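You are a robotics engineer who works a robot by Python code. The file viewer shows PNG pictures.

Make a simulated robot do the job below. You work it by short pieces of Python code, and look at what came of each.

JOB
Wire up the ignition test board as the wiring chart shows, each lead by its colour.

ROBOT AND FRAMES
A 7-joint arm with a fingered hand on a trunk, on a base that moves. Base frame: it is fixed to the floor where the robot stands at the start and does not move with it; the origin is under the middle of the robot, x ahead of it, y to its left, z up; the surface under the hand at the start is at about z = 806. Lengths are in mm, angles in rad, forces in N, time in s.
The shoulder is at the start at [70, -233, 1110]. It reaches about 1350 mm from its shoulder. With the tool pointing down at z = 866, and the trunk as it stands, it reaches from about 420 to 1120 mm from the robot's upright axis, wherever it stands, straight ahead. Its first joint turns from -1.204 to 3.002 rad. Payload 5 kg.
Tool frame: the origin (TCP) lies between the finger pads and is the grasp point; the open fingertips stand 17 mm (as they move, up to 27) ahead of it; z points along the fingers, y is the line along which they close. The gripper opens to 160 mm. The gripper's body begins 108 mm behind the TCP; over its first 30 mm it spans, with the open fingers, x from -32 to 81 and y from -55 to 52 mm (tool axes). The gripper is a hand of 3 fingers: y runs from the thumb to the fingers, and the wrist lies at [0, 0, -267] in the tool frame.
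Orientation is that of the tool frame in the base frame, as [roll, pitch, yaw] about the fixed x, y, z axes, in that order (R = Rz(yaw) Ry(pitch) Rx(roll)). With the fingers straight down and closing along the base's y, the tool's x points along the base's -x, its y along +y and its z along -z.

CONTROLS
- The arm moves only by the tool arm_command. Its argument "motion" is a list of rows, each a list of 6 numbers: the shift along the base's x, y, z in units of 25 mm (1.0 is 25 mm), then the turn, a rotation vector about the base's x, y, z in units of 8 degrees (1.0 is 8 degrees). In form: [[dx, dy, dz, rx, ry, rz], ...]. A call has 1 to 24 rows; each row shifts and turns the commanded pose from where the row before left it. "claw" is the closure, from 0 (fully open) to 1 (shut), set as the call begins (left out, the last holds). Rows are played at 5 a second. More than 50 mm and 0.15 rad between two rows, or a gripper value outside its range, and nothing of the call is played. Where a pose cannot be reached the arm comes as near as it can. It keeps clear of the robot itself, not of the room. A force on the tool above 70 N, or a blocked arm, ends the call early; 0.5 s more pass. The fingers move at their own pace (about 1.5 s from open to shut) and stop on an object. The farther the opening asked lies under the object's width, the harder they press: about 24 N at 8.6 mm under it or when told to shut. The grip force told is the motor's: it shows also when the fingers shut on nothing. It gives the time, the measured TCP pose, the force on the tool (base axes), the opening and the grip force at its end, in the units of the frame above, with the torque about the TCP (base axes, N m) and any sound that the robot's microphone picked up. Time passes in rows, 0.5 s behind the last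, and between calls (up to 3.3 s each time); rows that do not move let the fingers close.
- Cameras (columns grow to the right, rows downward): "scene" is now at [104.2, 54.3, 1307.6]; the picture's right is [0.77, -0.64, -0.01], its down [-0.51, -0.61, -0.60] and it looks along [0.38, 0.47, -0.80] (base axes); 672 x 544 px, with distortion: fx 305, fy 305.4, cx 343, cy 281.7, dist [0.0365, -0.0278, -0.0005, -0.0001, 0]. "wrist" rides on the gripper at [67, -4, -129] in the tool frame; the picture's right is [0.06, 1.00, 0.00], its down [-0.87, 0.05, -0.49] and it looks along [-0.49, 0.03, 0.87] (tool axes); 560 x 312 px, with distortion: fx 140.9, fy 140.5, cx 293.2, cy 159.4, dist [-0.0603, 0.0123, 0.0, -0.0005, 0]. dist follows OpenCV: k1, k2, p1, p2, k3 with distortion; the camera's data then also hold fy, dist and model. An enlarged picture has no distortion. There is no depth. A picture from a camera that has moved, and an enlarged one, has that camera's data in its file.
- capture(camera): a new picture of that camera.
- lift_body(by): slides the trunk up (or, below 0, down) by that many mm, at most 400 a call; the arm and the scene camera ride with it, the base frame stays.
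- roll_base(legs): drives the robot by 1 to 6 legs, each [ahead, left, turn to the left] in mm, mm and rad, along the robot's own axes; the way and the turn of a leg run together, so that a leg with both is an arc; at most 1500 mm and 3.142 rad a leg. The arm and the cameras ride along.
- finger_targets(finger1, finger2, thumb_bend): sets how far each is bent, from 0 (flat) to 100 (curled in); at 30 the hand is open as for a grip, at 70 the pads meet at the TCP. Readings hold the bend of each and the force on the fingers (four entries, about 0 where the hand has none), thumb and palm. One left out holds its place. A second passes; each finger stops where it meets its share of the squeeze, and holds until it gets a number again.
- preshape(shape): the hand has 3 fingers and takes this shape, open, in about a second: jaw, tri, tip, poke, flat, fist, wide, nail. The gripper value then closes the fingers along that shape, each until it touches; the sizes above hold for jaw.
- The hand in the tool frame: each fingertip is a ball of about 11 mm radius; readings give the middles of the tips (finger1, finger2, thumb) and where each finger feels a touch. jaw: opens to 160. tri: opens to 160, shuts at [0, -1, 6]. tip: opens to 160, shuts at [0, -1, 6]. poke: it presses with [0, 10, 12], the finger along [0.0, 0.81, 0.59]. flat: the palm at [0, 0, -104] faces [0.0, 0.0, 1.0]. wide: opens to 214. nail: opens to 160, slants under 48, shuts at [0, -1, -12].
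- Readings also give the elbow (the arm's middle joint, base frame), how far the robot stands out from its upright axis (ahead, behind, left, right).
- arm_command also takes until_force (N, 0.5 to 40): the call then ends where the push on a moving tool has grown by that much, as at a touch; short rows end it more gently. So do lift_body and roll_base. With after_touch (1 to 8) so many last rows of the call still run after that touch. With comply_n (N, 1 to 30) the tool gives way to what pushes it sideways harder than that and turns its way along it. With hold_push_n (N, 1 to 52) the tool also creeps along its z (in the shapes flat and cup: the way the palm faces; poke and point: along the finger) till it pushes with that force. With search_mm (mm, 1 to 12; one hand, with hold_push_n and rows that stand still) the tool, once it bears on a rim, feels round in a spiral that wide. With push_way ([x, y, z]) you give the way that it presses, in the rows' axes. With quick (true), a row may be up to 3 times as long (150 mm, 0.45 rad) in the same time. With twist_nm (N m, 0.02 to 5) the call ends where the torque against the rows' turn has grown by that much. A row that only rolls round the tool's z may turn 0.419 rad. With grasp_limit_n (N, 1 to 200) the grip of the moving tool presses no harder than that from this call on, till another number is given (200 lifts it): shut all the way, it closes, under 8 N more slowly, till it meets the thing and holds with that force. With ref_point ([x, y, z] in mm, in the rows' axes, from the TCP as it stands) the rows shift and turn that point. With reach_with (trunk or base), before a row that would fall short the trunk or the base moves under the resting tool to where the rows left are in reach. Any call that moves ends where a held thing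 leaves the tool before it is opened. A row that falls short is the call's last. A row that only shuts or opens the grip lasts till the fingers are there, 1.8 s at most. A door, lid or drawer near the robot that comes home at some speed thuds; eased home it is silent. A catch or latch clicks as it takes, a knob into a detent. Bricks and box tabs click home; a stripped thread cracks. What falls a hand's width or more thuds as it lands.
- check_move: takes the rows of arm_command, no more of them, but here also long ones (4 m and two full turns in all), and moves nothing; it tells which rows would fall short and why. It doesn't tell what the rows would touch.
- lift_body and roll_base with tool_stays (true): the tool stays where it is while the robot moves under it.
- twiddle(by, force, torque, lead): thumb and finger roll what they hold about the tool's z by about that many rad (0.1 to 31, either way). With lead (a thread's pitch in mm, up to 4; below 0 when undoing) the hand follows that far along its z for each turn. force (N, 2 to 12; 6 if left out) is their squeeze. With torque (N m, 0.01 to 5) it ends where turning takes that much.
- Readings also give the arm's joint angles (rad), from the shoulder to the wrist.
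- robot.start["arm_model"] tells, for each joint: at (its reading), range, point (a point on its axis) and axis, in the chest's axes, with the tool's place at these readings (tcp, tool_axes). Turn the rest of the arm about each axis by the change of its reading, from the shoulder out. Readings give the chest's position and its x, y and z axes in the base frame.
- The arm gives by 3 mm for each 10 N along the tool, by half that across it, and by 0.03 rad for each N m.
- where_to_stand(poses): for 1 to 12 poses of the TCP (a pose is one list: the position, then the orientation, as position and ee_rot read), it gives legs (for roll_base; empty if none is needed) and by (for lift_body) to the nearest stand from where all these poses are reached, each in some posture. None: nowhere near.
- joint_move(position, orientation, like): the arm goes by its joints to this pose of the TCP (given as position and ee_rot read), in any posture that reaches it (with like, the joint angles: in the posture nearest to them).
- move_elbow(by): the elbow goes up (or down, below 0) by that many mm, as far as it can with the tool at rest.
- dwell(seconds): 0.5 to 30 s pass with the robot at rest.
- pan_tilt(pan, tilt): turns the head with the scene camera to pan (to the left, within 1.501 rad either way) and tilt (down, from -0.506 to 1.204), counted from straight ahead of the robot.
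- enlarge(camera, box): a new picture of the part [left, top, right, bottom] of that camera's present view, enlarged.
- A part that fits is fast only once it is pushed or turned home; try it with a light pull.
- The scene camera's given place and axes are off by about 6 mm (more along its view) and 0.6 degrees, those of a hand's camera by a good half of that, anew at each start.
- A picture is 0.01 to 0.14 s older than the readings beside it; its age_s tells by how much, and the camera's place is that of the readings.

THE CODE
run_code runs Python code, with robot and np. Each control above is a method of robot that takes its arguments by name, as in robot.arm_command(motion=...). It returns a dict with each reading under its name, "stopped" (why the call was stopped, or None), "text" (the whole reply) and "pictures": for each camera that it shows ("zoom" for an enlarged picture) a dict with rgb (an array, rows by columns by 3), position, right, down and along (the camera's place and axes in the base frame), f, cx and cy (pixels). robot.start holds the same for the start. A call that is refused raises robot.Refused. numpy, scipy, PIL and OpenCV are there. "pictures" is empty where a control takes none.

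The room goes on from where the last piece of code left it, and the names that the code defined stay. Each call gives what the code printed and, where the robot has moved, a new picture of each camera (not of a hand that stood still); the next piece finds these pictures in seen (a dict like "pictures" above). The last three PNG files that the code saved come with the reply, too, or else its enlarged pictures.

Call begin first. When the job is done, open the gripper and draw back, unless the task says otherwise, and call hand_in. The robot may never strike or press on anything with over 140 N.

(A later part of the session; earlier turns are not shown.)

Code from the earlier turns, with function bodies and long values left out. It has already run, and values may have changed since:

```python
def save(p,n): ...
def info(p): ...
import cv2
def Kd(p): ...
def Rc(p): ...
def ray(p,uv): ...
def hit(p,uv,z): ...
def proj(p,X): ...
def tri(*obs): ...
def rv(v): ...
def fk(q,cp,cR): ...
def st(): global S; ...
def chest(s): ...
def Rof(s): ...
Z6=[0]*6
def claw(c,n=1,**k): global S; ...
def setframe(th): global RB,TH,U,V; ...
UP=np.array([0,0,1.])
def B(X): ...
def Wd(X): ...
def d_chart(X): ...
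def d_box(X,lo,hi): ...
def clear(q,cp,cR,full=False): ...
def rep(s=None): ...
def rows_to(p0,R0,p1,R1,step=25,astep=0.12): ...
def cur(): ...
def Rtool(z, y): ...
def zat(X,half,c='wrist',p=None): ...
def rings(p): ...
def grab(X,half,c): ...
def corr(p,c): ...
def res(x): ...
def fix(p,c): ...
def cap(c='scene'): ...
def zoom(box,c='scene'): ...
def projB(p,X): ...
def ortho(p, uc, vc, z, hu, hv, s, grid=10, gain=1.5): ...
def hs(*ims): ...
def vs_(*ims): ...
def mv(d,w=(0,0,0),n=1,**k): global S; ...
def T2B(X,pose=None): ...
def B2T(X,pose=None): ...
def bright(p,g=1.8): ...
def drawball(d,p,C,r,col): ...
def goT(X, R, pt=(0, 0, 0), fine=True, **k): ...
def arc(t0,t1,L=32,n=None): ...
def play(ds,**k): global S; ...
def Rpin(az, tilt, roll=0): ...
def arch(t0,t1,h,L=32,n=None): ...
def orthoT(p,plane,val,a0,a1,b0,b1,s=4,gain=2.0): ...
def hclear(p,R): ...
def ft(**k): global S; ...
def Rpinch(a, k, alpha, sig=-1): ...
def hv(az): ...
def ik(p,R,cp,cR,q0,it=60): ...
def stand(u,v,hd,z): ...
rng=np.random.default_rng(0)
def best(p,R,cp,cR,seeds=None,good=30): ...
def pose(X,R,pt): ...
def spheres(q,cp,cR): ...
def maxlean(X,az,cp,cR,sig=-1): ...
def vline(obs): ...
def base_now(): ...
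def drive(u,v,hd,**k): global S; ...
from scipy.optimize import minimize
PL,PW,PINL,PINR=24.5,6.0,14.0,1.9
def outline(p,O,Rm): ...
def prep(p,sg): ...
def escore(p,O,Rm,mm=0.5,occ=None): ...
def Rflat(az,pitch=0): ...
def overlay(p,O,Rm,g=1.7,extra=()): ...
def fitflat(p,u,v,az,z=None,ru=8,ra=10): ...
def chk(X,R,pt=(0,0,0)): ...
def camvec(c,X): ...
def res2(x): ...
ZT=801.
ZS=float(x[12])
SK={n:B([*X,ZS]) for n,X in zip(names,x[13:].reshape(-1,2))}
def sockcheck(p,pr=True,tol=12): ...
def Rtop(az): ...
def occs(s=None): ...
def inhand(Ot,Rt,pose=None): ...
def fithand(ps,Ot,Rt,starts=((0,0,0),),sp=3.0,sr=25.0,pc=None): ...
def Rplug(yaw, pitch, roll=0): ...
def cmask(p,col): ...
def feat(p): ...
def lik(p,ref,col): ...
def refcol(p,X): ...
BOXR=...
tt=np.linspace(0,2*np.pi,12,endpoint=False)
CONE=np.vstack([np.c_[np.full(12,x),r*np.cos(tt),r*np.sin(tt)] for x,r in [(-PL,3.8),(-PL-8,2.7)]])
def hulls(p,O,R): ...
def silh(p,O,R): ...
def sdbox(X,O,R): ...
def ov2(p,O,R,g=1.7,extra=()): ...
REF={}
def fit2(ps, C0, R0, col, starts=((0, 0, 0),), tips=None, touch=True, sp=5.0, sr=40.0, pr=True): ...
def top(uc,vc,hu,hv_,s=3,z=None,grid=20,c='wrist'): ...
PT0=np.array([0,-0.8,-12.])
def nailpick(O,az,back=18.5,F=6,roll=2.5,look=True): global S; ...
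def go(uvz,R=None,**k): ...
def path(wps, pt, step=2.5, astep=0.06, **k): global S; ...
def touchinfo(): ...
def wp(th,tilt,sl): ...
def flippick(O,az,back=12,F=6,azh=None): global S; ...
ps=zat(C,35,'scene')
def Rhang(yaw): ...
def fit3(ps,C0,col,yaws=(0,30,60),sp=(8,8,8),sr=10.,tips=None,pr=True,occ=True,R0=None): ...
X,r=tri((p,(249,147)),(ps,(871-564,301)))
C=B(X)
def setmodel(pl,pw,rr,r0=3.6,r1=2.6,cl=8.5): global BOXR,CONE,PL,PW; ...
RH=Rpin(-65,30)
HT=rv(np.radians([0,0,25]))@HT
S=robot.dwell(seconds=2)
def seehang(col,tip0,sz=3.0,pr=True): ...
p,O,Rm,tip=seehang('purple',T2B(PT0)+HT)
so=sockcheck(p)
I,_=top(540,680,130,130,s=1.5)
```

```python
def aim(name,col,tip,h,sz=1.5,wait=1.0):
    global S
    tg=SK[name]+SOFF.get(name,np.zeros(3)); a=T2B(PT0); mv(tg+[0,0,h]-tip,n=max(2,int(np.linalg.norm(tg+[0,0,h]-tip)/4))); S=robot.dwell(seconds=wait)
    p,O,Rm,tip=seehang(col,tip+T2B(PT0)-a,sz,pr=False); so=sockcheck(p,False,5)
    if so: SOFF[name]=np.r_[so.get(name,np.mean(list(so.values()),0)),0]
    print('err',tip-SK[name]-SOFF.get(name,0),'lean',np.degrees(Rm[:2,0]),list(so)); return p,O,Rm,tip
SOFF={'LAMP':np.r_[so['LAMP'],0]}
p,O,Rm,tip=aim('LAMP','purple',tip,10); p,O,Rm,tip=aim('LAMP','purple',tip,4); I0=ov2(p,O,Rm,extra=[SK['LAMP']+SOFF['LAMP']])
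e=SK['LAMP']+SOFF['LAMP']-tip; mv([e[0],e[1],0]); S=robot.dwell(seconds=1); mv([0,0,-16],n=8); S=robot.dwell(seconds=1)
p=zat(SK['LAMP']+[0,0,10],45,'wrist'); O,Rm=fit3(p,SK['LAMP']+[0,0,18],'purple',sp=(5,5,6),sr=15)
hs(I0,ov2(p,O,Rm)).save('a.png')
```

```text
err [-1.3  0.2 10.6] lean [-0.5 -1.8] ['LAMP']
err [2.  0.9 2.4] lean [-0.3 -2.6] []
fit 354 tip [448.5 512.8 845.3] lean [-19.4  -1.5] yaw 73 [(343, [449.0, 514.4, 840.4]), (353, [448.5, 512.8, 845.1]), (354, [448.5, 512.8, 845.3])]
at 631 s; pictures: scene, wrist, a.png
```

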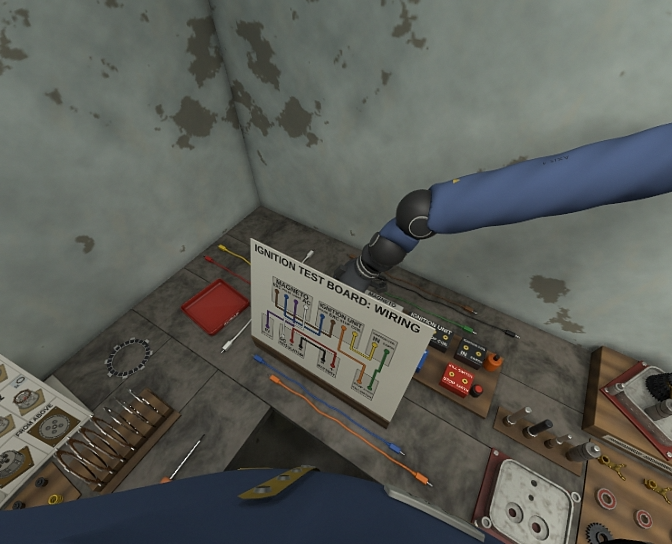

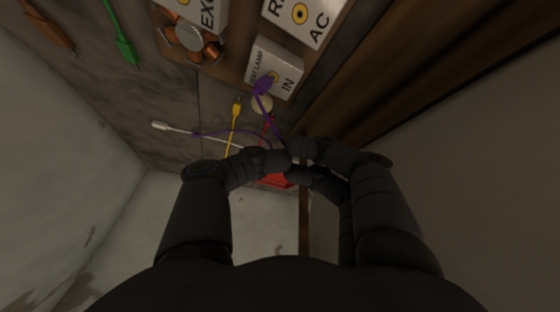

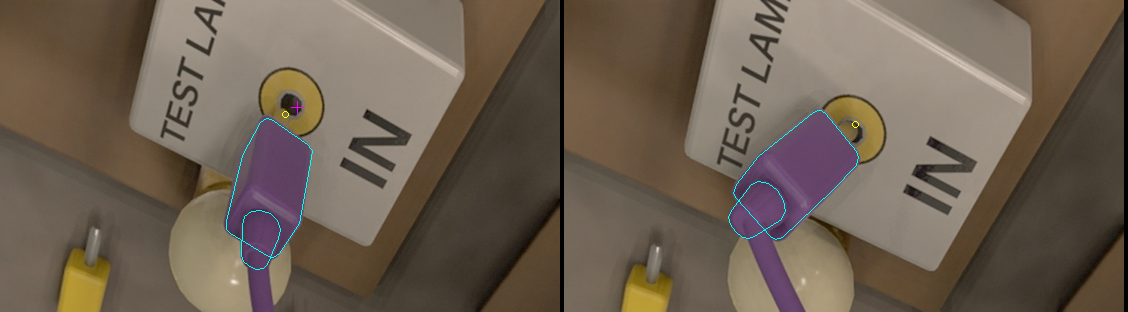

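```python
def seein(name,col,depth=4,pr=True):
    p=zat(SK[name]+[0,0,14],45,'wrist'); O,Rm=fit3(p,SK[name]+[0,0,26-depth],col,sp=(5,5,6),sr=15,pr=False); tip=O+Rm[:,0]*PINL
    if pr: print('tip',tip-SK[name],'lean',np.degrees(Rm[:2,0]))
    return p,O,Rm
ims=[]
for i in range(4):
    d=Rm[:,0]*32*0.7; d=np.clip([d[0],d[1],0],-7,7); mv(d,n=4); S=robot.dwell(seconds=0.7)
    p,O,Rm=seein('LAMP','purple'); ims.append(ov2(p,O,Rm))
hs(ims[1],ims[3]).save('a.png')
```

```text
tip [ 0.7 -0.4 -3.5] lean [-11.4   0. ]
tip [-0.6  0.1 -5. ] lean [-4.   1.5]
tip [-0.7  0.1 -4.2] lean [-2.2  0.2]
tip [-0.1  0.1 -3.4] lean [-1.   1.3]
at 638 s; pictures: scene, wrist, a.png
```

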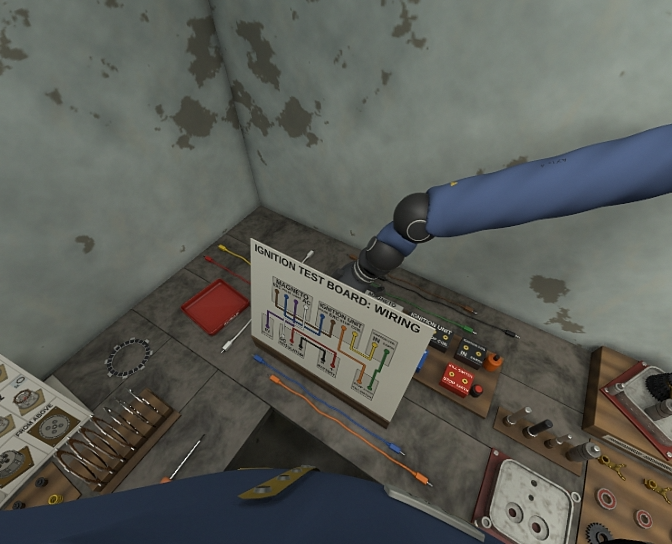

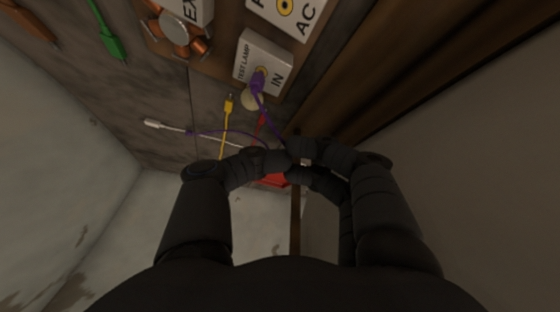

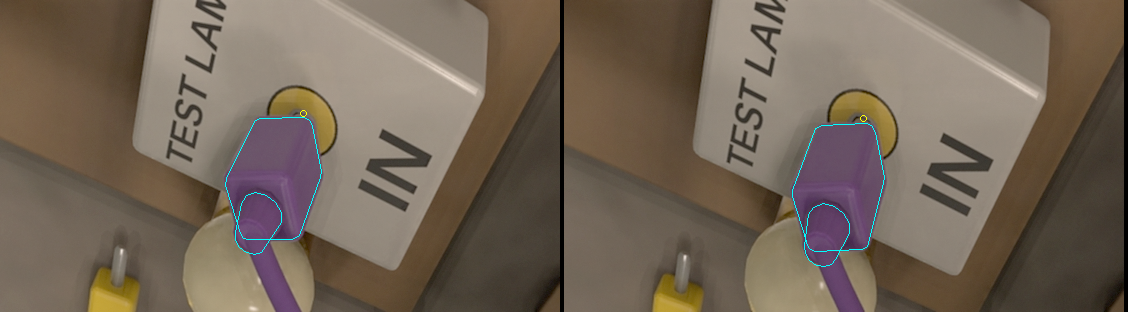

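```python
ims=[]
for i in range(4):
    d=Rm[:,0]*32*0.9; d=np.clip([d[0],d[1],0],-7,7)+[0,0,-7]; mv(d,n=4); S=robot.dwell(seconds=0.6)
    p,O,Rm=seein('LAMP','purple'); ims.append(ov2(p,O,Rm)); print(T2B(PT0)-SK['LAMP'],hclear(*cur()))
hs(ims[1],ims[3]).save('a.png')
```

```text
tip [-0.2  1.2 -5.6] lean [-6.3  5.9]
[-48.2  14.   90.3] (34, 'chart', 8)
tip [ 0.1 -0.6 -2.8] lean [-7.2  7.9]
[-51.7  15.7  83.3] (33, 'chart', 8)
tip [ 0.3 -1.9 -1.1] lean [-8.7 -4.3]
[-54.8  20.1  75.2] (33, 'chart', 8)
tip [-1.3 -2.5  0.5] lean [-6.9 -9.3]
[-61.5  18.6  68.1] (29, 'chart', 8)
at 645 s; pictures: scene, wrist, a.png
```

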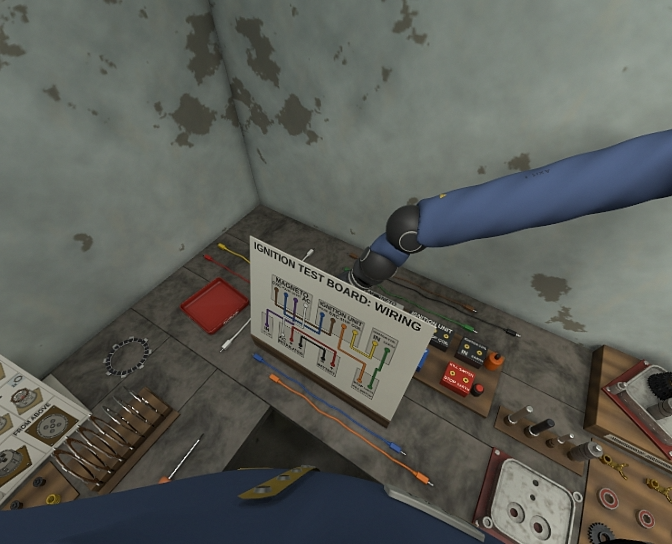

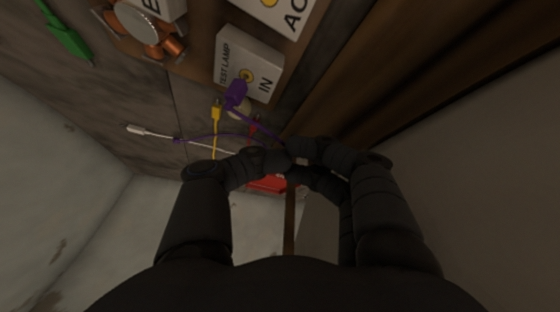

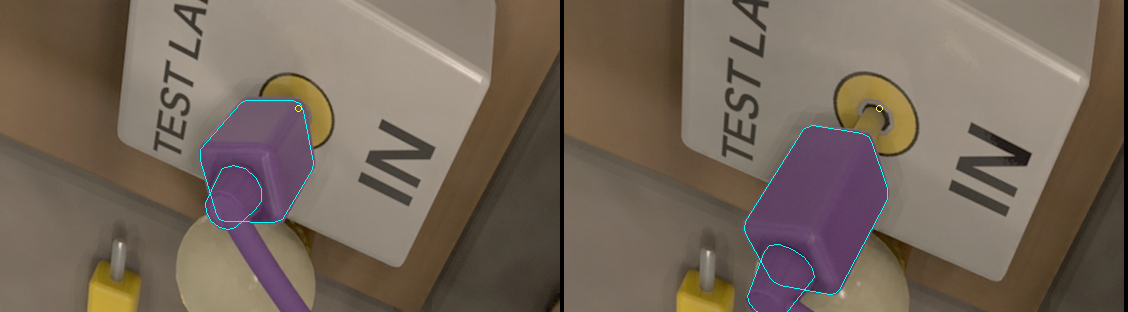

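```python
mv([15,-5,50],n=6); mv([20,0,20],n=3)
R=Rpin(-90,10); goT([520,450,1000],R,PT0,step=12,astep=0.06); S=robot.dwell(seconds=1)
p=zat(T2B(PT0)+[25,-38,-75],45,'wrist'); O,Rm=fit3(p,T2B(PT0)+[25,-38,-78],'purple',sp=(10,10,3),sr=3); tip=O+Rm[:,0]*PINL
a=T2B(PT0)+np.array([552,385,ZS+2])-tip; print(a)
goT(a,R,PT0,step=6)
goT(a+[10,14,-12],R,PT0,step=4); goT([545,465,905],Rpin(-90,5),PT0,step=5); goT([541,492,866],Rpin(-90,0),PT0,step=5)
I,p=top(541,440,60,90,s=3.5,z=ZS+6); I.save('a.png')
```

```text
fit 183 tip [547.  412.8 896.5] lean [ 0.1 -1. ] yaw 44 [(183, [547.1, 412.9, 895.4]), (183, [546.7, 412.2, 898.2]), (183, [547.0, 412.8, 896.5])]
[525.  422.7 954.2]
at 661 s; pictures: scene, wrist, a.png
```

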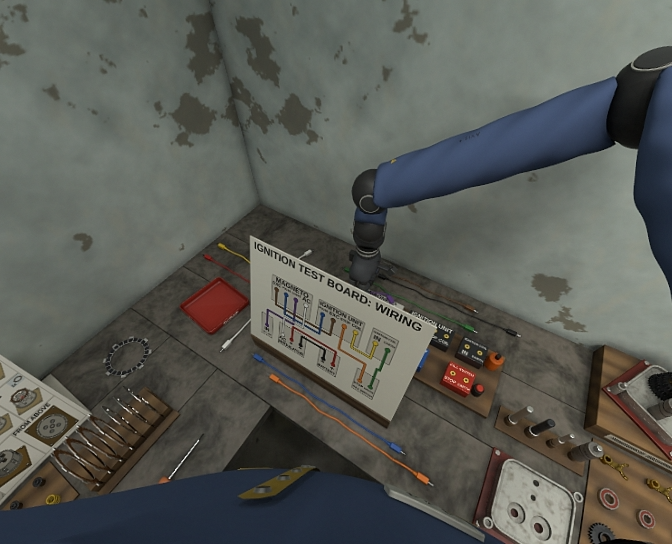

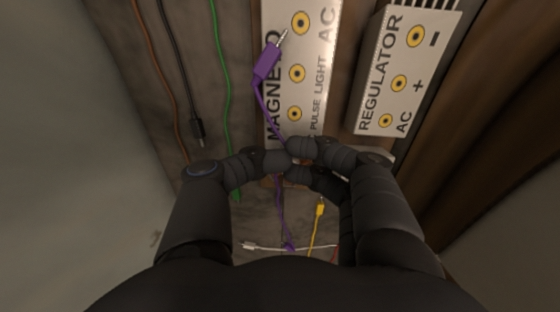

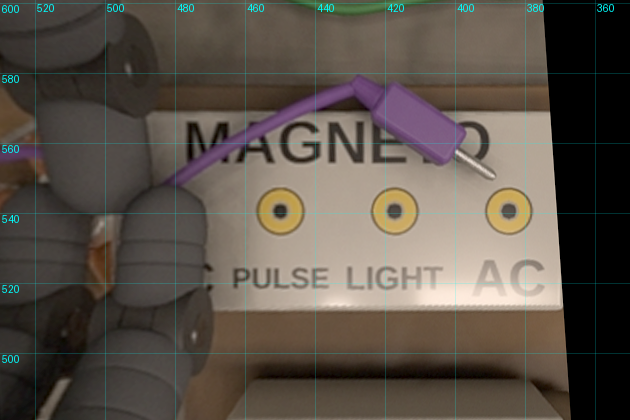

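```python
goT([517,497,866],Rpin(-90,0),PT0,step=4); goT([519,512,866],Rpin(-90,0),PT0,step=4)
claw(0.8,3); mv([0,0,35],n=4); goT([541,440,905],Rpin(-90,0),PT0,step=15)
I,p=top(541,450,60,90,s=3.5,z=ZS+6); I.save('a.png')
```

```text
at 669 s; pictures: scene, wrist, a.png
```

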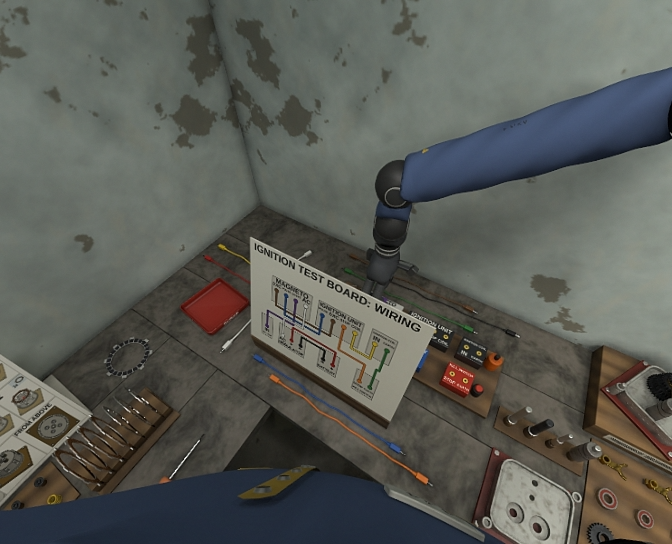

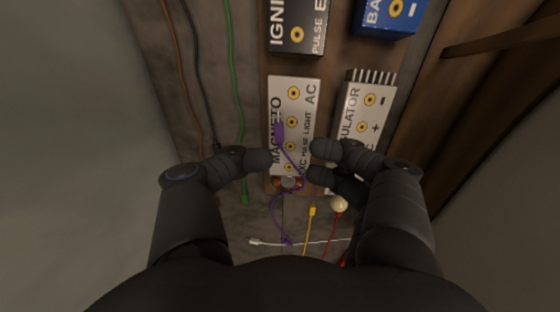

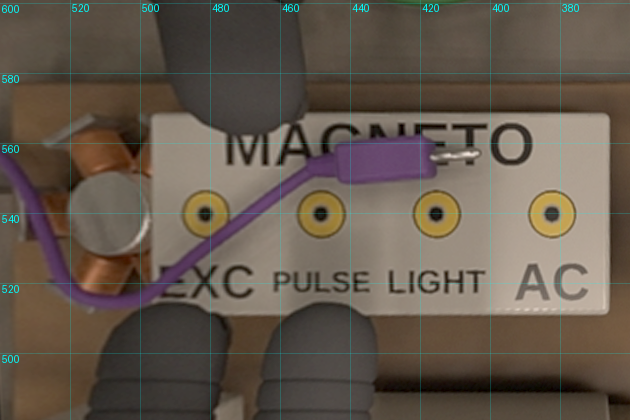

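```python
def cordpick(X,az,z=None,roll=1,op=0.86,F=6):
    global S
    z=ZT if z is None else z
    if S['shape']!='nail': S=robot.preshape(shape='nail')
    claw(op,2); R=Rpin(az,0,roll)
    goT([X[0],X[1],z+40],R,PT0,step=15); goT([X[0],X[1],z+17],R,PT0,step=8); mv([0,0,-12],n=8,until_force=2); e=T2B(PT0)[2]-z-10.5; print('down',round(e,1))
    if e>2.5: raise Exception('stopped high')
    S=robot.arm_command(motion=[Z6]*4,claw=1.0,grasp_limit_n=F,hold_push_n=3); print('shut',S['width'],S['fingertips'],S.get('touch'),S['finger forces'])
J=np.array([553.5,450,0]); cordpick(J-hv(-55)*22+hv(-145)*3,-55,ZS)
I0=bright(zat(T2B([15,0,-5]),50,'wrist'))
mv([0,0,64],n=8); goT(T2B(PT0)+[0,0,10],Rpin(-65,35),PT0,step=8,astep=0.06); S=robot.dwell(seconds=1); print(S['fingertips'],S.get('touch'),S['finger forces'])
p=zat(T2B([30,0,10]),50,'wrist'); hs(I0,bright(p)).save('a.png')
```

```text
down -2.6
shut 0.2 [[14.7, 5.6, -12.7], [-15.2, 5.4, -11.3], [-0.4, -11.8, -12.6]] [[16.4, 5.2, -3.1], None, [0.4, -12.2, -2.7]] [0.9, 0.1, 0.0, 0.0, 1.5, 0.0]
[[15.2, 5.1, -11.8], [-15.2, 5.4, -11.3], [-0.4, -11.8, -12.6]] None [0.1, 0.1, 0.1, 0.0, 0.0, 0.0]
at 685 s; pictures: scene, wrist, a.png
```

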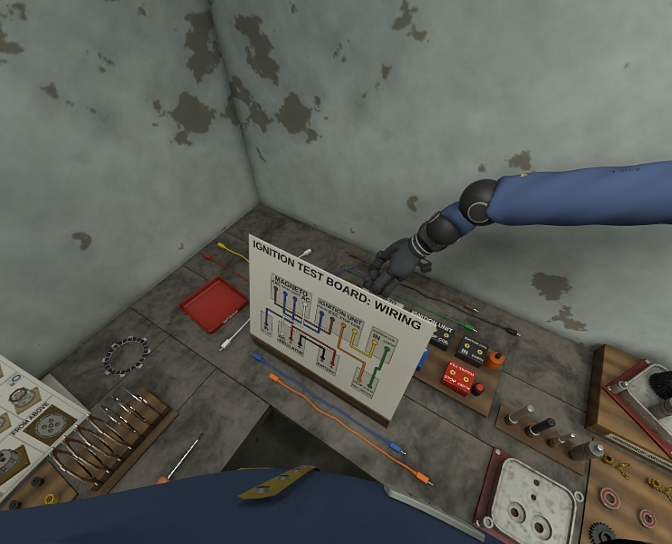

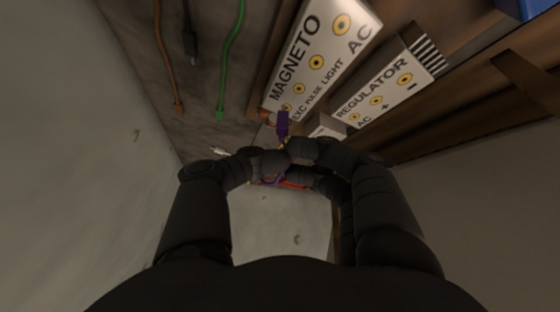

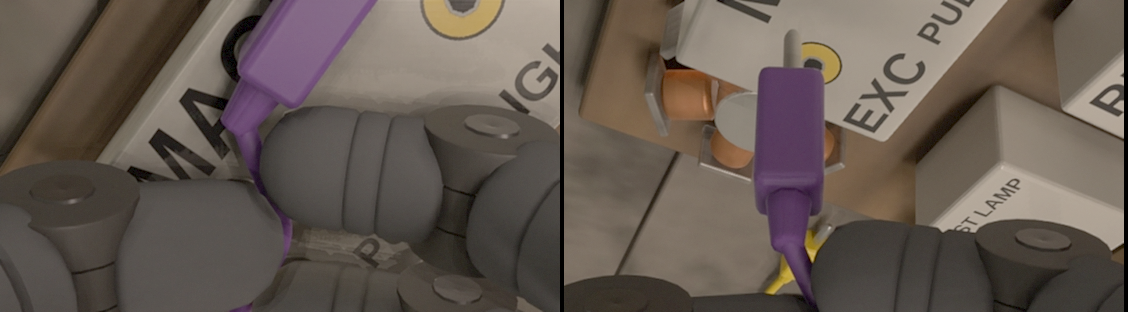

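```python
O,Rm=fit3(p,T2B([38,-9,12]),'purple',sp=(8,8,8),sr=4); tip=O+Rm[:,0]*PINL; print(B2T(tip),B2T(O-Rm[:,0]*32)); HT=tip-T2B(PT0); print(HT)
RH=Rpin(-75,25)
goT([470,440,950],RH,PT0,step=12); goT([440,385,935],RH,PT0,step=10); st(); rep()
pa=zat([449,350,845],45,'wrist')
goT([470,395,925],Rpin(-75,15),PT0,step=10); st(); pb=zat([449,350,845],45,'wrist')
hs(bright(pa),bright(pb)).save('a.png'); ortho(pa,449,355,ZS,35,35,7).save('b.png')
```

```text
fit 350 tip [557.6 452.2 871.4] lean [ 6.5 -7.7] yaw 23 [(349, [557.5, 452.6, 871.0]), (350, [557.5, 452.4, 871.3]), (350, [557.6, 452.2, 871.4])]
[ 51.4 -11.2  25.9] [19.  -9.1 -6.8]
[ 18.  -14.2 -60.5]
t 692.5 uvz [437.7 389.9 922.7] F [ 0.7 -0.  -0.2] w 0.2 g 6.6 stop None q [1.651, 0.646, -2.087, 2.239, -0.709, -0.232, -0.056] elb [ 611.9 -116.3 1427.2] {'wall': (62, 'upper'), 'chart': (54, 'hand')}
at 696 s; pictures: scene, wrist, a.png, b.png
```

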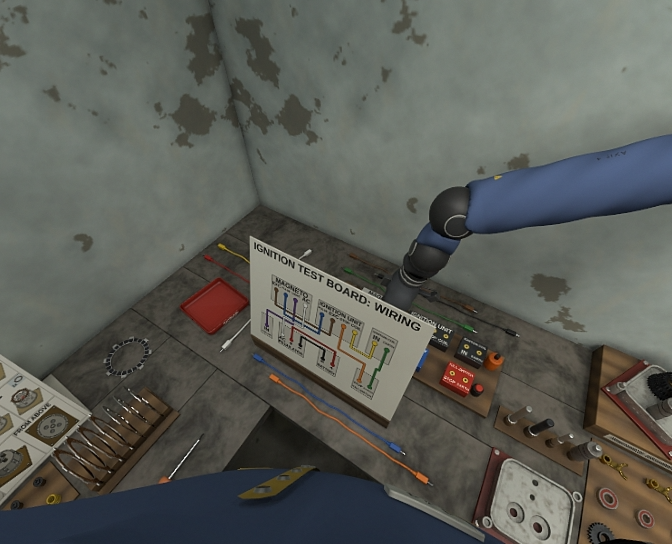

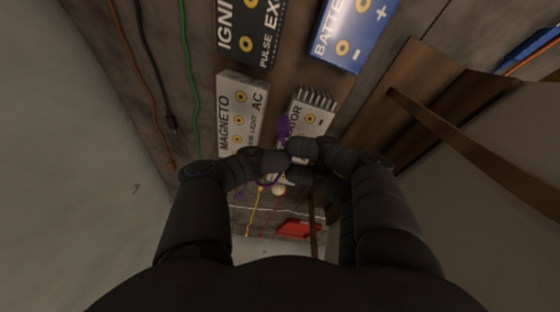

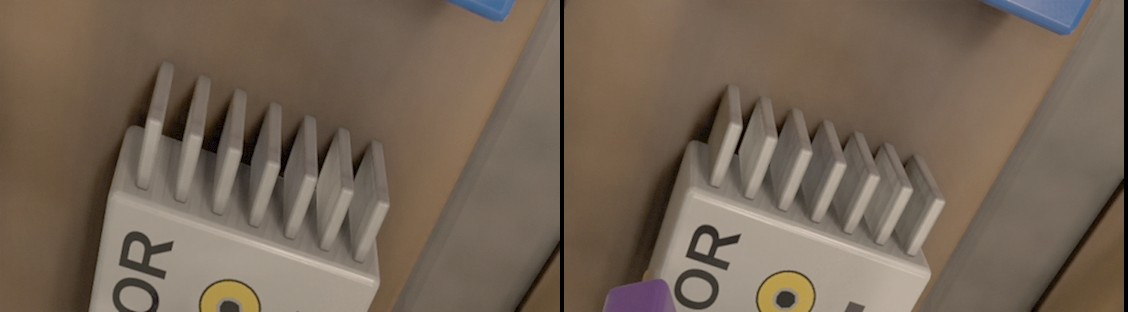

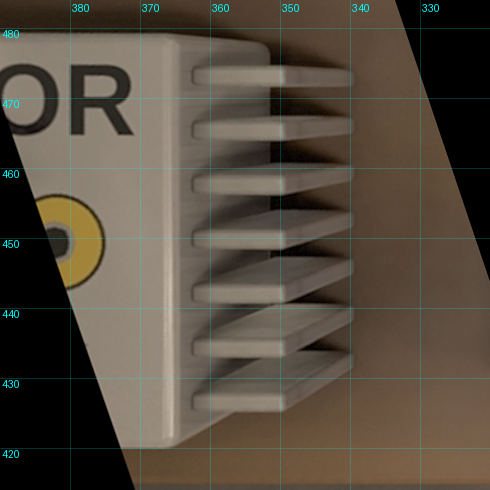

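```python
r0=[B(hit(q,(x_,y_),ZS)) for q,(x_,y_) in [(pa,(229,312)),(pb,(786-564,299))]]; print(r0,SK['R_MINUS'])
print(B(tri((pa,(265,165)),(pb,(829-564,163)))[0]),B(tri((pa,(256,223)),(pb,(818-564,219)))[0]))
RH=Rpin(-75,35); FIN=np.array([453.5,357.5,842.])
HT=rv(np.radians([0,0,-10]))@HT
goT(FIN+[0,0,20]-HT,RH,PT0,step=8,astep=0.06); S=robot.dwell(seconds=1)
def seeh(col,tip0,a=(0,0,-1),sz=2.0,sr=6):
    p=zat(tip0+[0,0,12],45,'wrist'); O,Rm=fit3(p,tip0-np.array(a)*26,col,sp=(8,8,sz),sr=sr,pr=False); return p,O,Rm,O+Rm[:,0]*PINL
p,O,Rm,tip=seeh('purple',T2B(PT0)+HT); print(tip-FIN,np.degrees(Rm[:2,0])); sockcheck(p)
a=T2B(PT0); mv(FIN+[0,0,4]-tip,n=5); S=robot.dwell(seconds=1); p,O,Rm,tip=seeh('purple',tip+T2B(PT0)-a,Rm[:,0]); print(tip-FIN,np.degrees(Rm[:2,0]))
ov2(p,O,Rm,extra=[FIN]).save('a.png')
```

```text
[array([449.1, 383. , 848.1]), array([448. , 381.5, 848.1])] [448.6 382.5 848.1]
[451.2 350.9 846.4] [449.5 361.  849.6]
[ 0.7  2.3 21.8] [ 2.3 -2.4]
{}
[-0.7 -2.   4.1] [ 3. -3.]
at 706 s; pictures: scene, wrist, a.png
```

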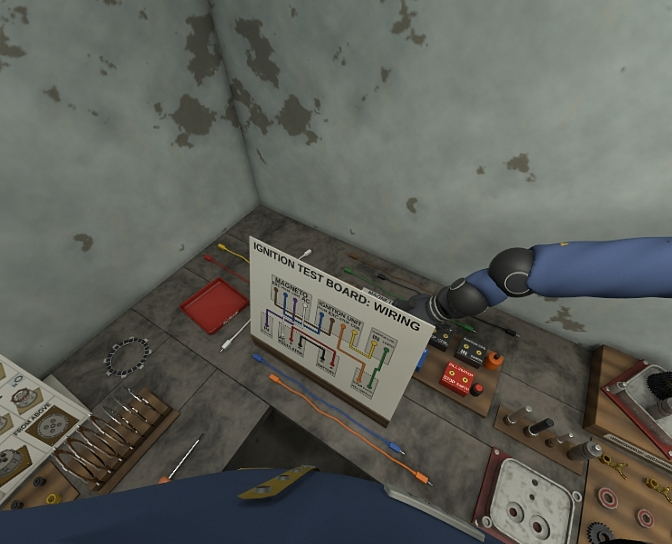

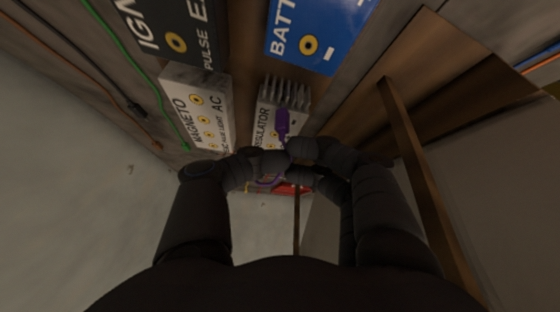

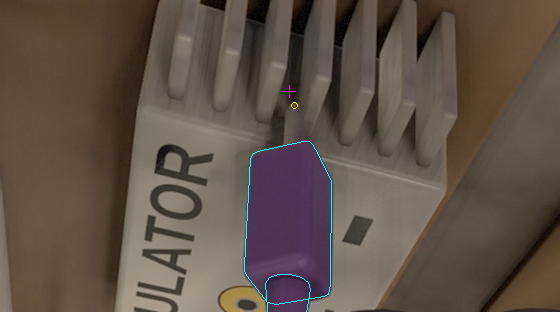

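```python
ims=[]
for d in ([0.7,1.5,-10],[0,0,-8],[0,0,-6]):
    a=T2B(PT0); mv(d,n=5,until_force=3); S=robot.dwell(seconds=0.6); p,O,Rm,tip=seeh('purple',tip+T2B(PT0)-a,Rm[:,0],sz=5,sr=15); print(T2B(PT0)-FIN,tip-FIN,np.degrees(Rm[:2,0]),B(S['force']),S['finger forces']); ims.append(ov2(p,O,Rm))
hs(ims[0],ims[2]).save('a.png')
```

```text
[-15.6  15.8  52.5] [-1.1  0.4 -6. ] [ 2.4 -3.8] [ 0.6 -0.2  0.7] [0.0, 0.0, 0.0, 0.1, 0.0, 0.1]
[-14.6  15.5  44. ] [-1.8  4.3 -9.3] [0.5 2.8] [ 0.  -0.3  1.6] [0.1, 0.0, 0.0, 0.1, 0.0, 0.0]
[-15.9  14.6  39. ] [-1.5  3.3 -7.7] [2.4 1.6] [-0.2 -1.5  4.3] [0.2, 0.0, 0.0, 0.1, 0.9, 0.0]
at 712 s; pictures: scene, wrist, a.png
```

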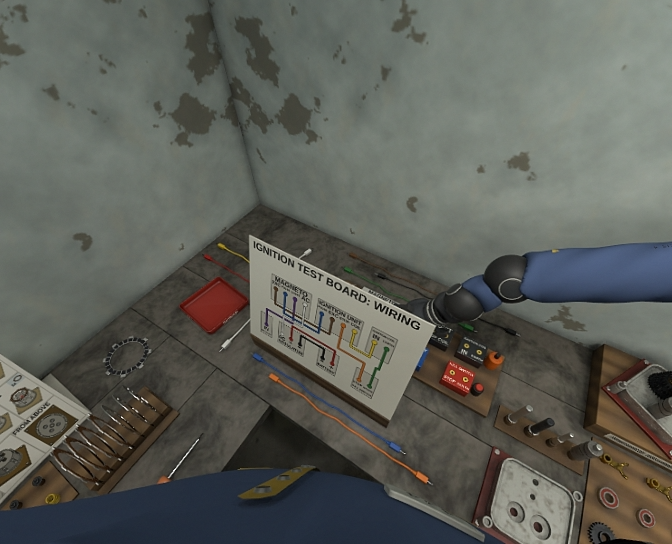

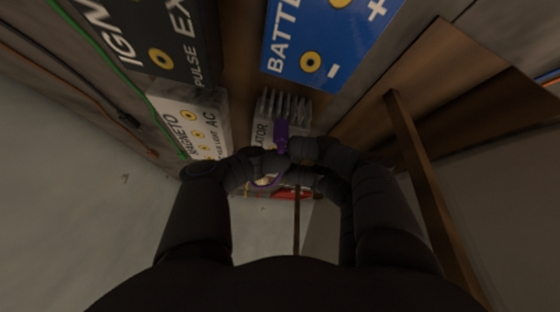

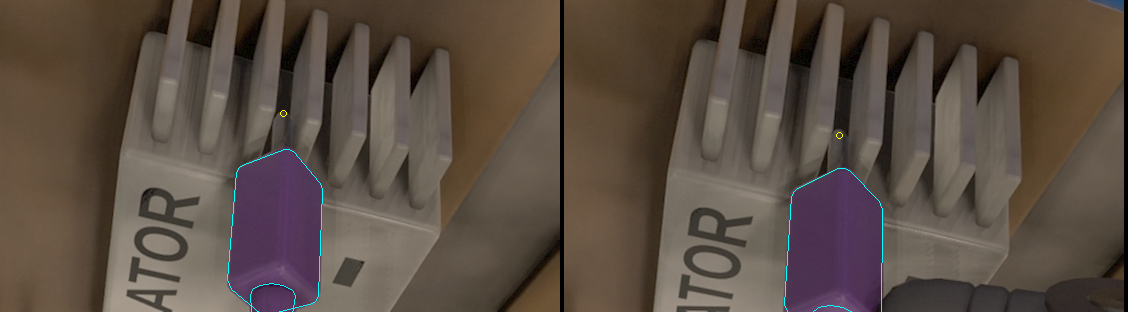

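```python
mv([0,0,55],n=7); S=robot.dwell(seconds=0.5)
goT(SK['LAMP']+[0,0,25]-HT,RH,PT0,step=12); S=robot.dwell(seconds=1); rep()
p,O,Rm,tip=seeh('purple',T2B(PT0)+HT); so=sockcheck(p); print(tip-SK['LAMP'],np.degrees(Rm[:2,0]),tip-T2B(PT0))
def aim(name,col,tip,a,h,sz=1.5,wait=0.8):
    global S
    tg=SK[name]+SOFF.get(name,np.zeros(3)); a0=T2B(PT0); mv(tg+[0,0,h]-tip,n=max(2,int(np.linalg.norm(tg+[0,0,h]-tip)/4))); S=robot.dwell(seconds=wait)
    p,O,Rm,tip=seeh(col,tip+T2B(PT0)-a0,a,sz); so=sockcheck(p,False,5)
    if so: SOFF[name]=np.r_[so.get(name,np.mean(list(so.values()),0)),0]
    print('err',tip-SK[name]-SOFF.get(name,0),'lean',np.degrees(Rm[:2,0]),list(so)); return p,O,Rm,tip
p,O,Rm,tip=aim('LAMP','purple',tip,Rm[:,0],8); p,O,Rm,tip=aim('LAMP','purple',tip,Rm[:,0],3)
hs(bright(p),ov2(p,O,Rm,extra=[SK['LAMP']+SOFF['LAMP']])).save('a.png')
```

```text
t 719.6 uvz [430.9 536.9 923.4] F [0.1 0.2 0.3] w 0.2 g 5.8 stop None q [1.62, 0.485, -2.009, 2.108, -0.569, -0.197, -0.023] elb [ 629.3  -26.4 1382.8] {'wall': (49, 'upper'), 'chart': (58, 'hand')}
{'LAMP': [0.4, 0.7]}
[ 1.5  7.  30.8] [4.1 6.9] [ 17.   -9.8 -54.4]
err [-0.2 -8.8 11.7] lean [ 8.5 -6.2] []
err [0.3 1.8 3.6] lean [ 7.1 -1.1] []
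at 724 s; pictures: scene, wrist, a.png
```

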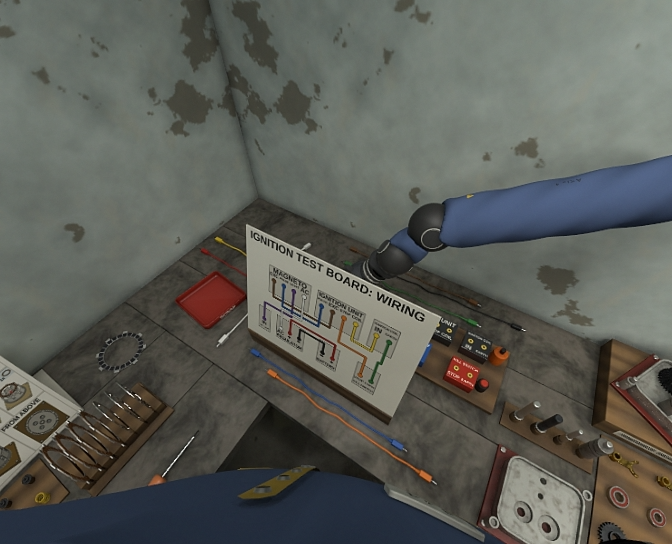

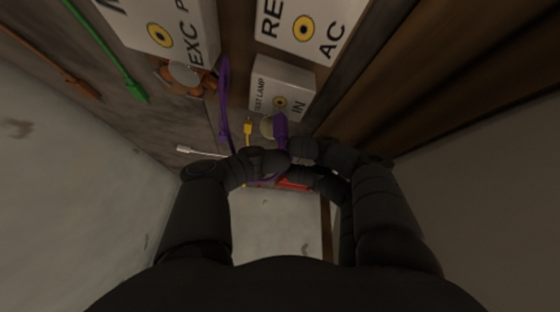

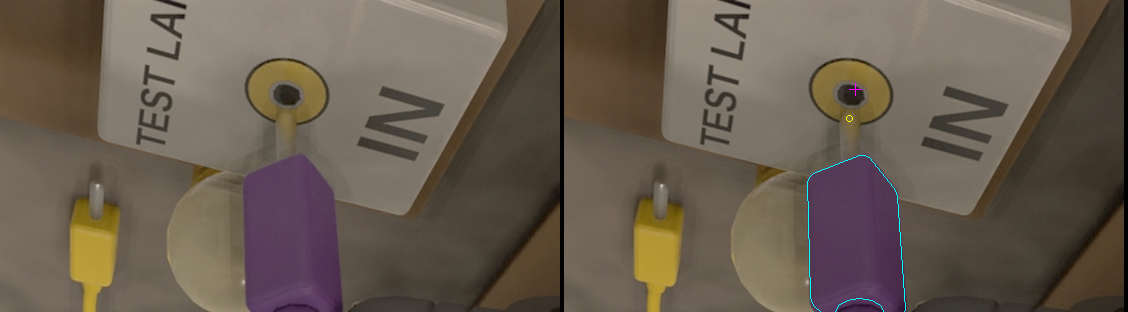

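```python
for i in range(6):
    S=robot.dwell(seconds=0.5+0.13*i); p,O,Rm,tip=seeh('purple',tip,Rm[:,0],1.0); print(S['time'],tip-SK['LAMP'],np.degrees(Rm[:2,0]),projB(p,tip)[0],projB(p,O-Rm[:,0]*24)[0])
print(hit(p,(288,94),ZS)@RB-SK['LAMP'])
```

```text
724.7 [-0.1  0.7  3.9] [ 7.6 -2.5] [284.5 103.3] [295.1 302.6]
725.3 [-0.   0.4  4.2] [ 7.6 -2.5] [290.7 105.5] [301.8 308.7]
726.1 [-0.1  0.4  4.2] [ 7.6 -2.6] [290.7 105.4] [301.7 308.8]
727.0 [-0.1  0.4  4.2] [ 7.6 -2.5] [290.8 105.6] [301.8 308.8]
728.0 [-0.   0.3  4.4] [ 7.6 -2.4] [290.7 105.7] [301.8 309. ]
729.1 [-0.1  0.1  4.7] [ 7.3 -1.9] [291.2 106.5] [301.6 309.2]
[0.4 2.1 0. ]
at 729 s; pictures: scene, wrist, 871_zoom.png, 874_zoom.png, 877_zoom.png
```

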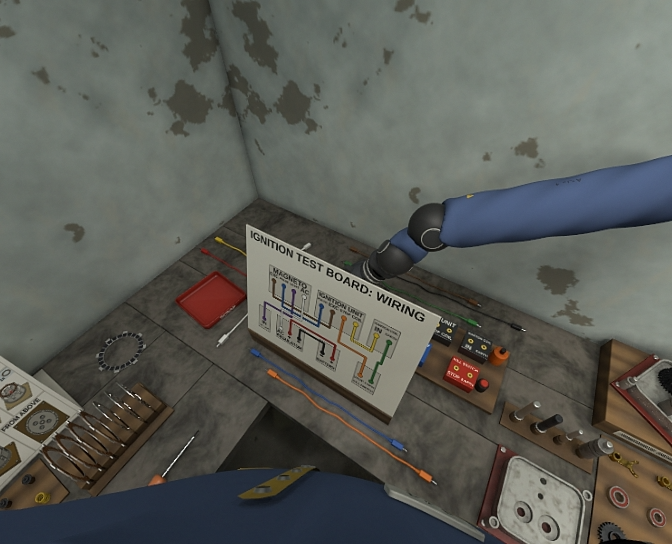

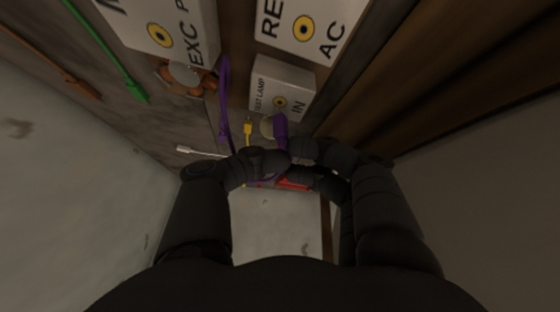

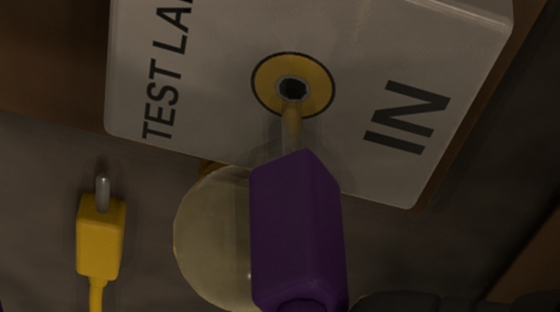

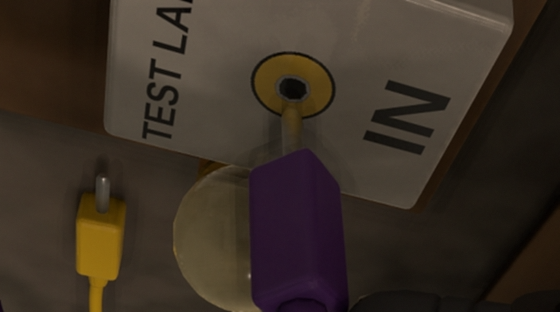

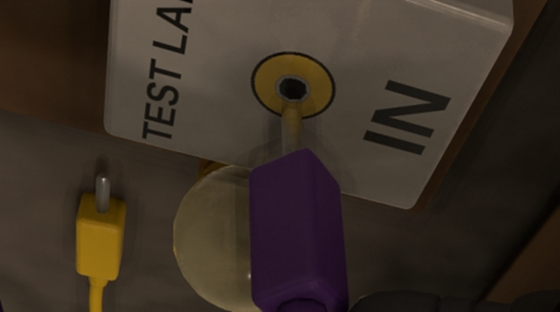

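```python
hole=B(hit(p,(293,89),ZS)); print(hole-SK['LAMP'])
e=hole-tip; mv([e[0],e[1],-7],n=5); S=robot.dwell(seconds=0.5)
def seein(name,col,a,depth,pr=True):
    c=SK[name]+SOFF.get(name,0); p=zat(c+[0,0,16],45,'wrist'); O,Rm=fit3(p,c-[0,0,depth]-np.array(a)*26,col,sp=(3,3,4),sr=15,pr=False); tip=O+Rm[:,0]*PINL
    if pr: print('tip',tip-c,'lean',np.degrees(Rm[:2,0]),'hand',T2B(PT0)-c,'F',B(S.get('mean force',S['force'])))
    return p,O,Rm,tip
p,O,Rm,tip=seein('LAMP','purple',Rm[:,0],2); ims=[ov2(p,O,Rm)]
for i in range(3):
    d=np.clip(Rm[:,0]*40*0.8,-5,5); d[2]=-4; mv(d,n=3,until_force=8); S=robot.dwell(seconds=0.5); p,O,Rm,tip=seein('LAMP','purple',Rm[:,0],ZS-tip[2]); ims.append(ov2(p,O,Rm))
hs(ims[0],ims[3]).save('a.png')
```

```text
[-0.2  0.8  0. ]
tip [1.  0.1 2.3] lean [ 7.3 -6.4] hand [-17.5  19.1  47.6] F [-0.  -0.2  2.4]
tip [ 1.6 -4.3 -0.6] lean [ 4.9 -8.7] hand [-14.5  13.8  43. ] F [-0.2 -0.   2.1]
tip [ 2.  -6.  -3.9] lean [ 2.8 -9. ] hand [-10.4   9.4  38.5] F [-0.1  0.2  3.9]
tip [ 1.8 -6.1 -6.7] lean [ 0.1 -9.9] hand [-8.1  7.2 37.9] F [-0.6  1.9  8.8]
at 735 s; pictures: scene, wrist, a.png
```

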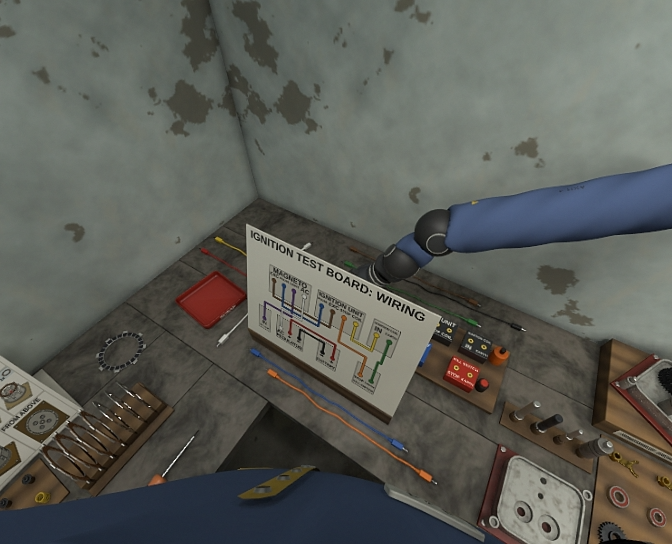

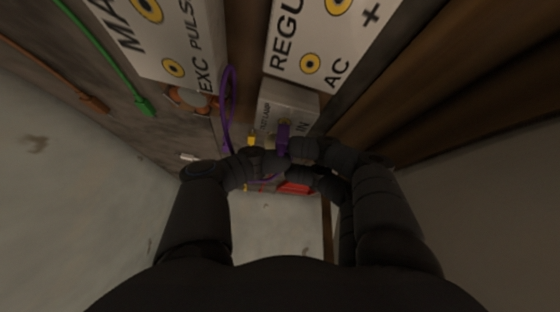

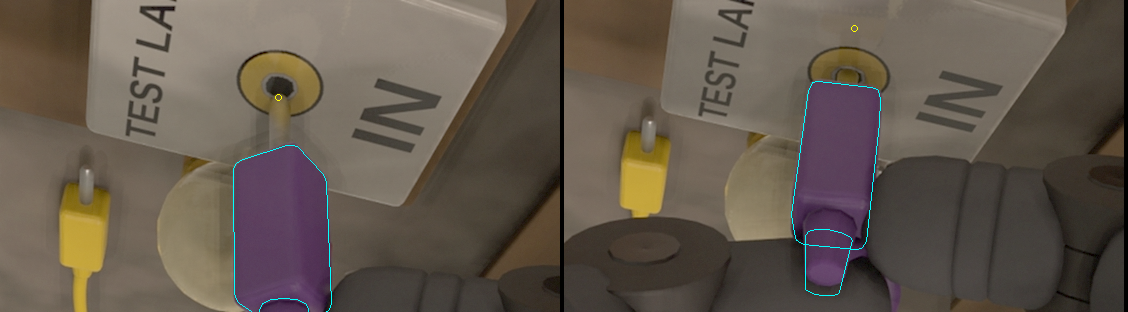

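```python
ims=[]
for i in range(4):
    mv([0,0,-2],n=2,until_force=8); print(S['text'][S['text'].find('sound'):][:80] if 'sound' in S['text'] else ''); S=robot.dwell(seconds=0.5); print(T2B(PT0)-SK['LAMP'],B(S['mean force']),S['finger forces'],S.get('touch'))
    ims.append(bright(zat(SK['LAMP']+[0,0,16],45,'wrist')))
    if S['mean force'][2]>18: break
hs(ims[0],ims[-1]).save('a.png')
```

```text
[-9.8  7.  37.6] [ 0.   2.1 12.5] [1.1, 0.0, 0.0, 0.0, 8.3, 0.0] [[15.8, -2.5, -12.4], None, [9.4, -10.7, -13.5]]

[-10.8   5.5  35.3] [-0.6  2.2 11.6] [2.6, 0.0, 0.1, 0.0, 4.8, 0.0] [[16.4, -3.3, -12.1], None, [8.2, -12.3, -13.1]]

[-10.3   5.7  34.9] [-1.2  2.4 14.2] [3.0, 0.0, 0.0, 0.0, 6.0, 0.0] [[16.2, -2.2, -11.5], None, [8.4, -12.2, -15.0]]

[-10.5   5.8  32.8] [-0.6  3.1 17.1] [2.8, 0.1, 0.0, 0.1, 8.5, 0.0] [[16.2, -3.3, -11.8], None, [7.2, -12.4, -15.3]]
at 741 s; pictures: scene, wrist, a.png
```

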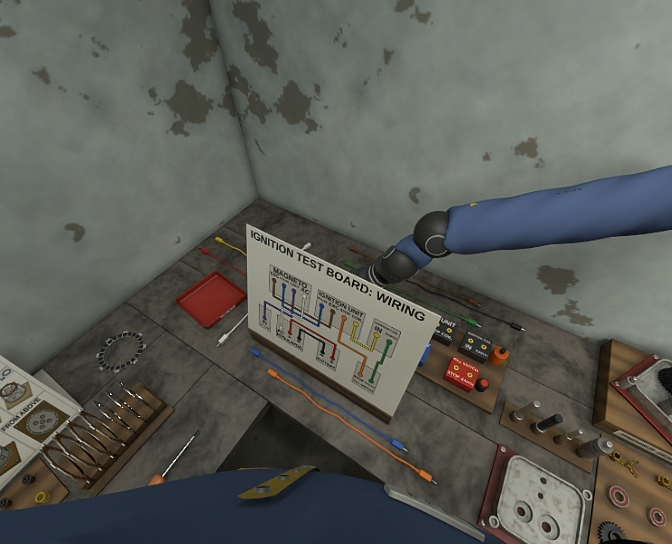

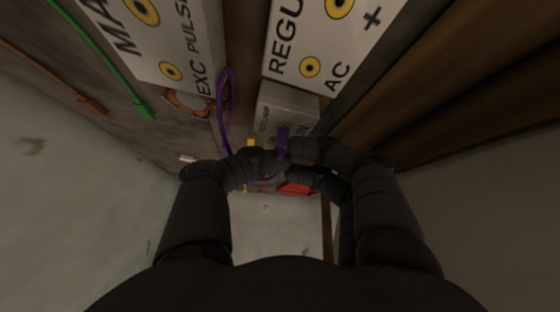

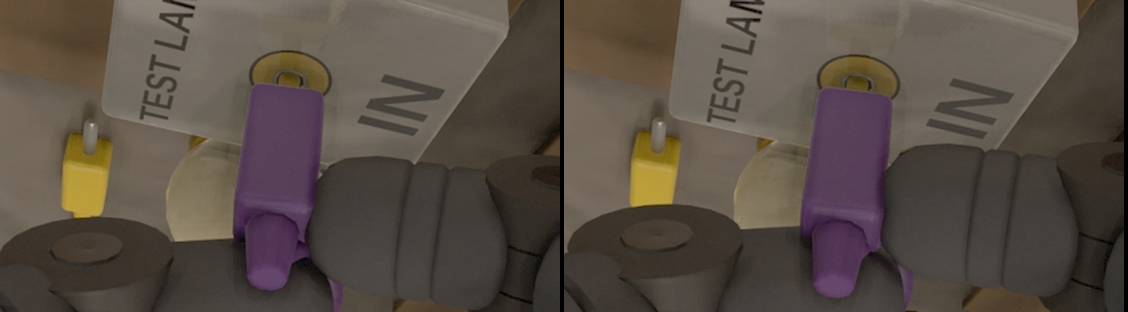

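```python
mv([-3,4,14],n=6); print(B(S['force'])); claw(0.7,3); mv([0,5,30],n=5); st()
pa=zat(SK['LAMP']+[0,0,14],45,'wrist')
goT(SK['LAMP']+[0,0,75],Rpin(-90,25),PT0,step=10); st(); pb=zat(SK['LAMP']+[0,0,14],45,'wrist')
O,Rm=fit3([pa,pb],SK['LAMP']+[0,0,18],'purple',sp=(2,2,5),sr=5); print(O-SK['LAMP'])
hs(bright(pa),ov2(pb,O,Rm)).save('a.png')
```

```text
[-0.3  0.7 -0.9]
fit 631 tip [448.5 514.9 841. ] lean [-1.  -9.8] yaw 14 [(630, [448.6, 515.0, 841.2]), (631, [448.6, 515.0, 840.9]), (631, [448.5, 514.9, 841.0])]
[-0.2  3.6  6.7]
at 748 s; pictures: scene, wrist, a.png
```

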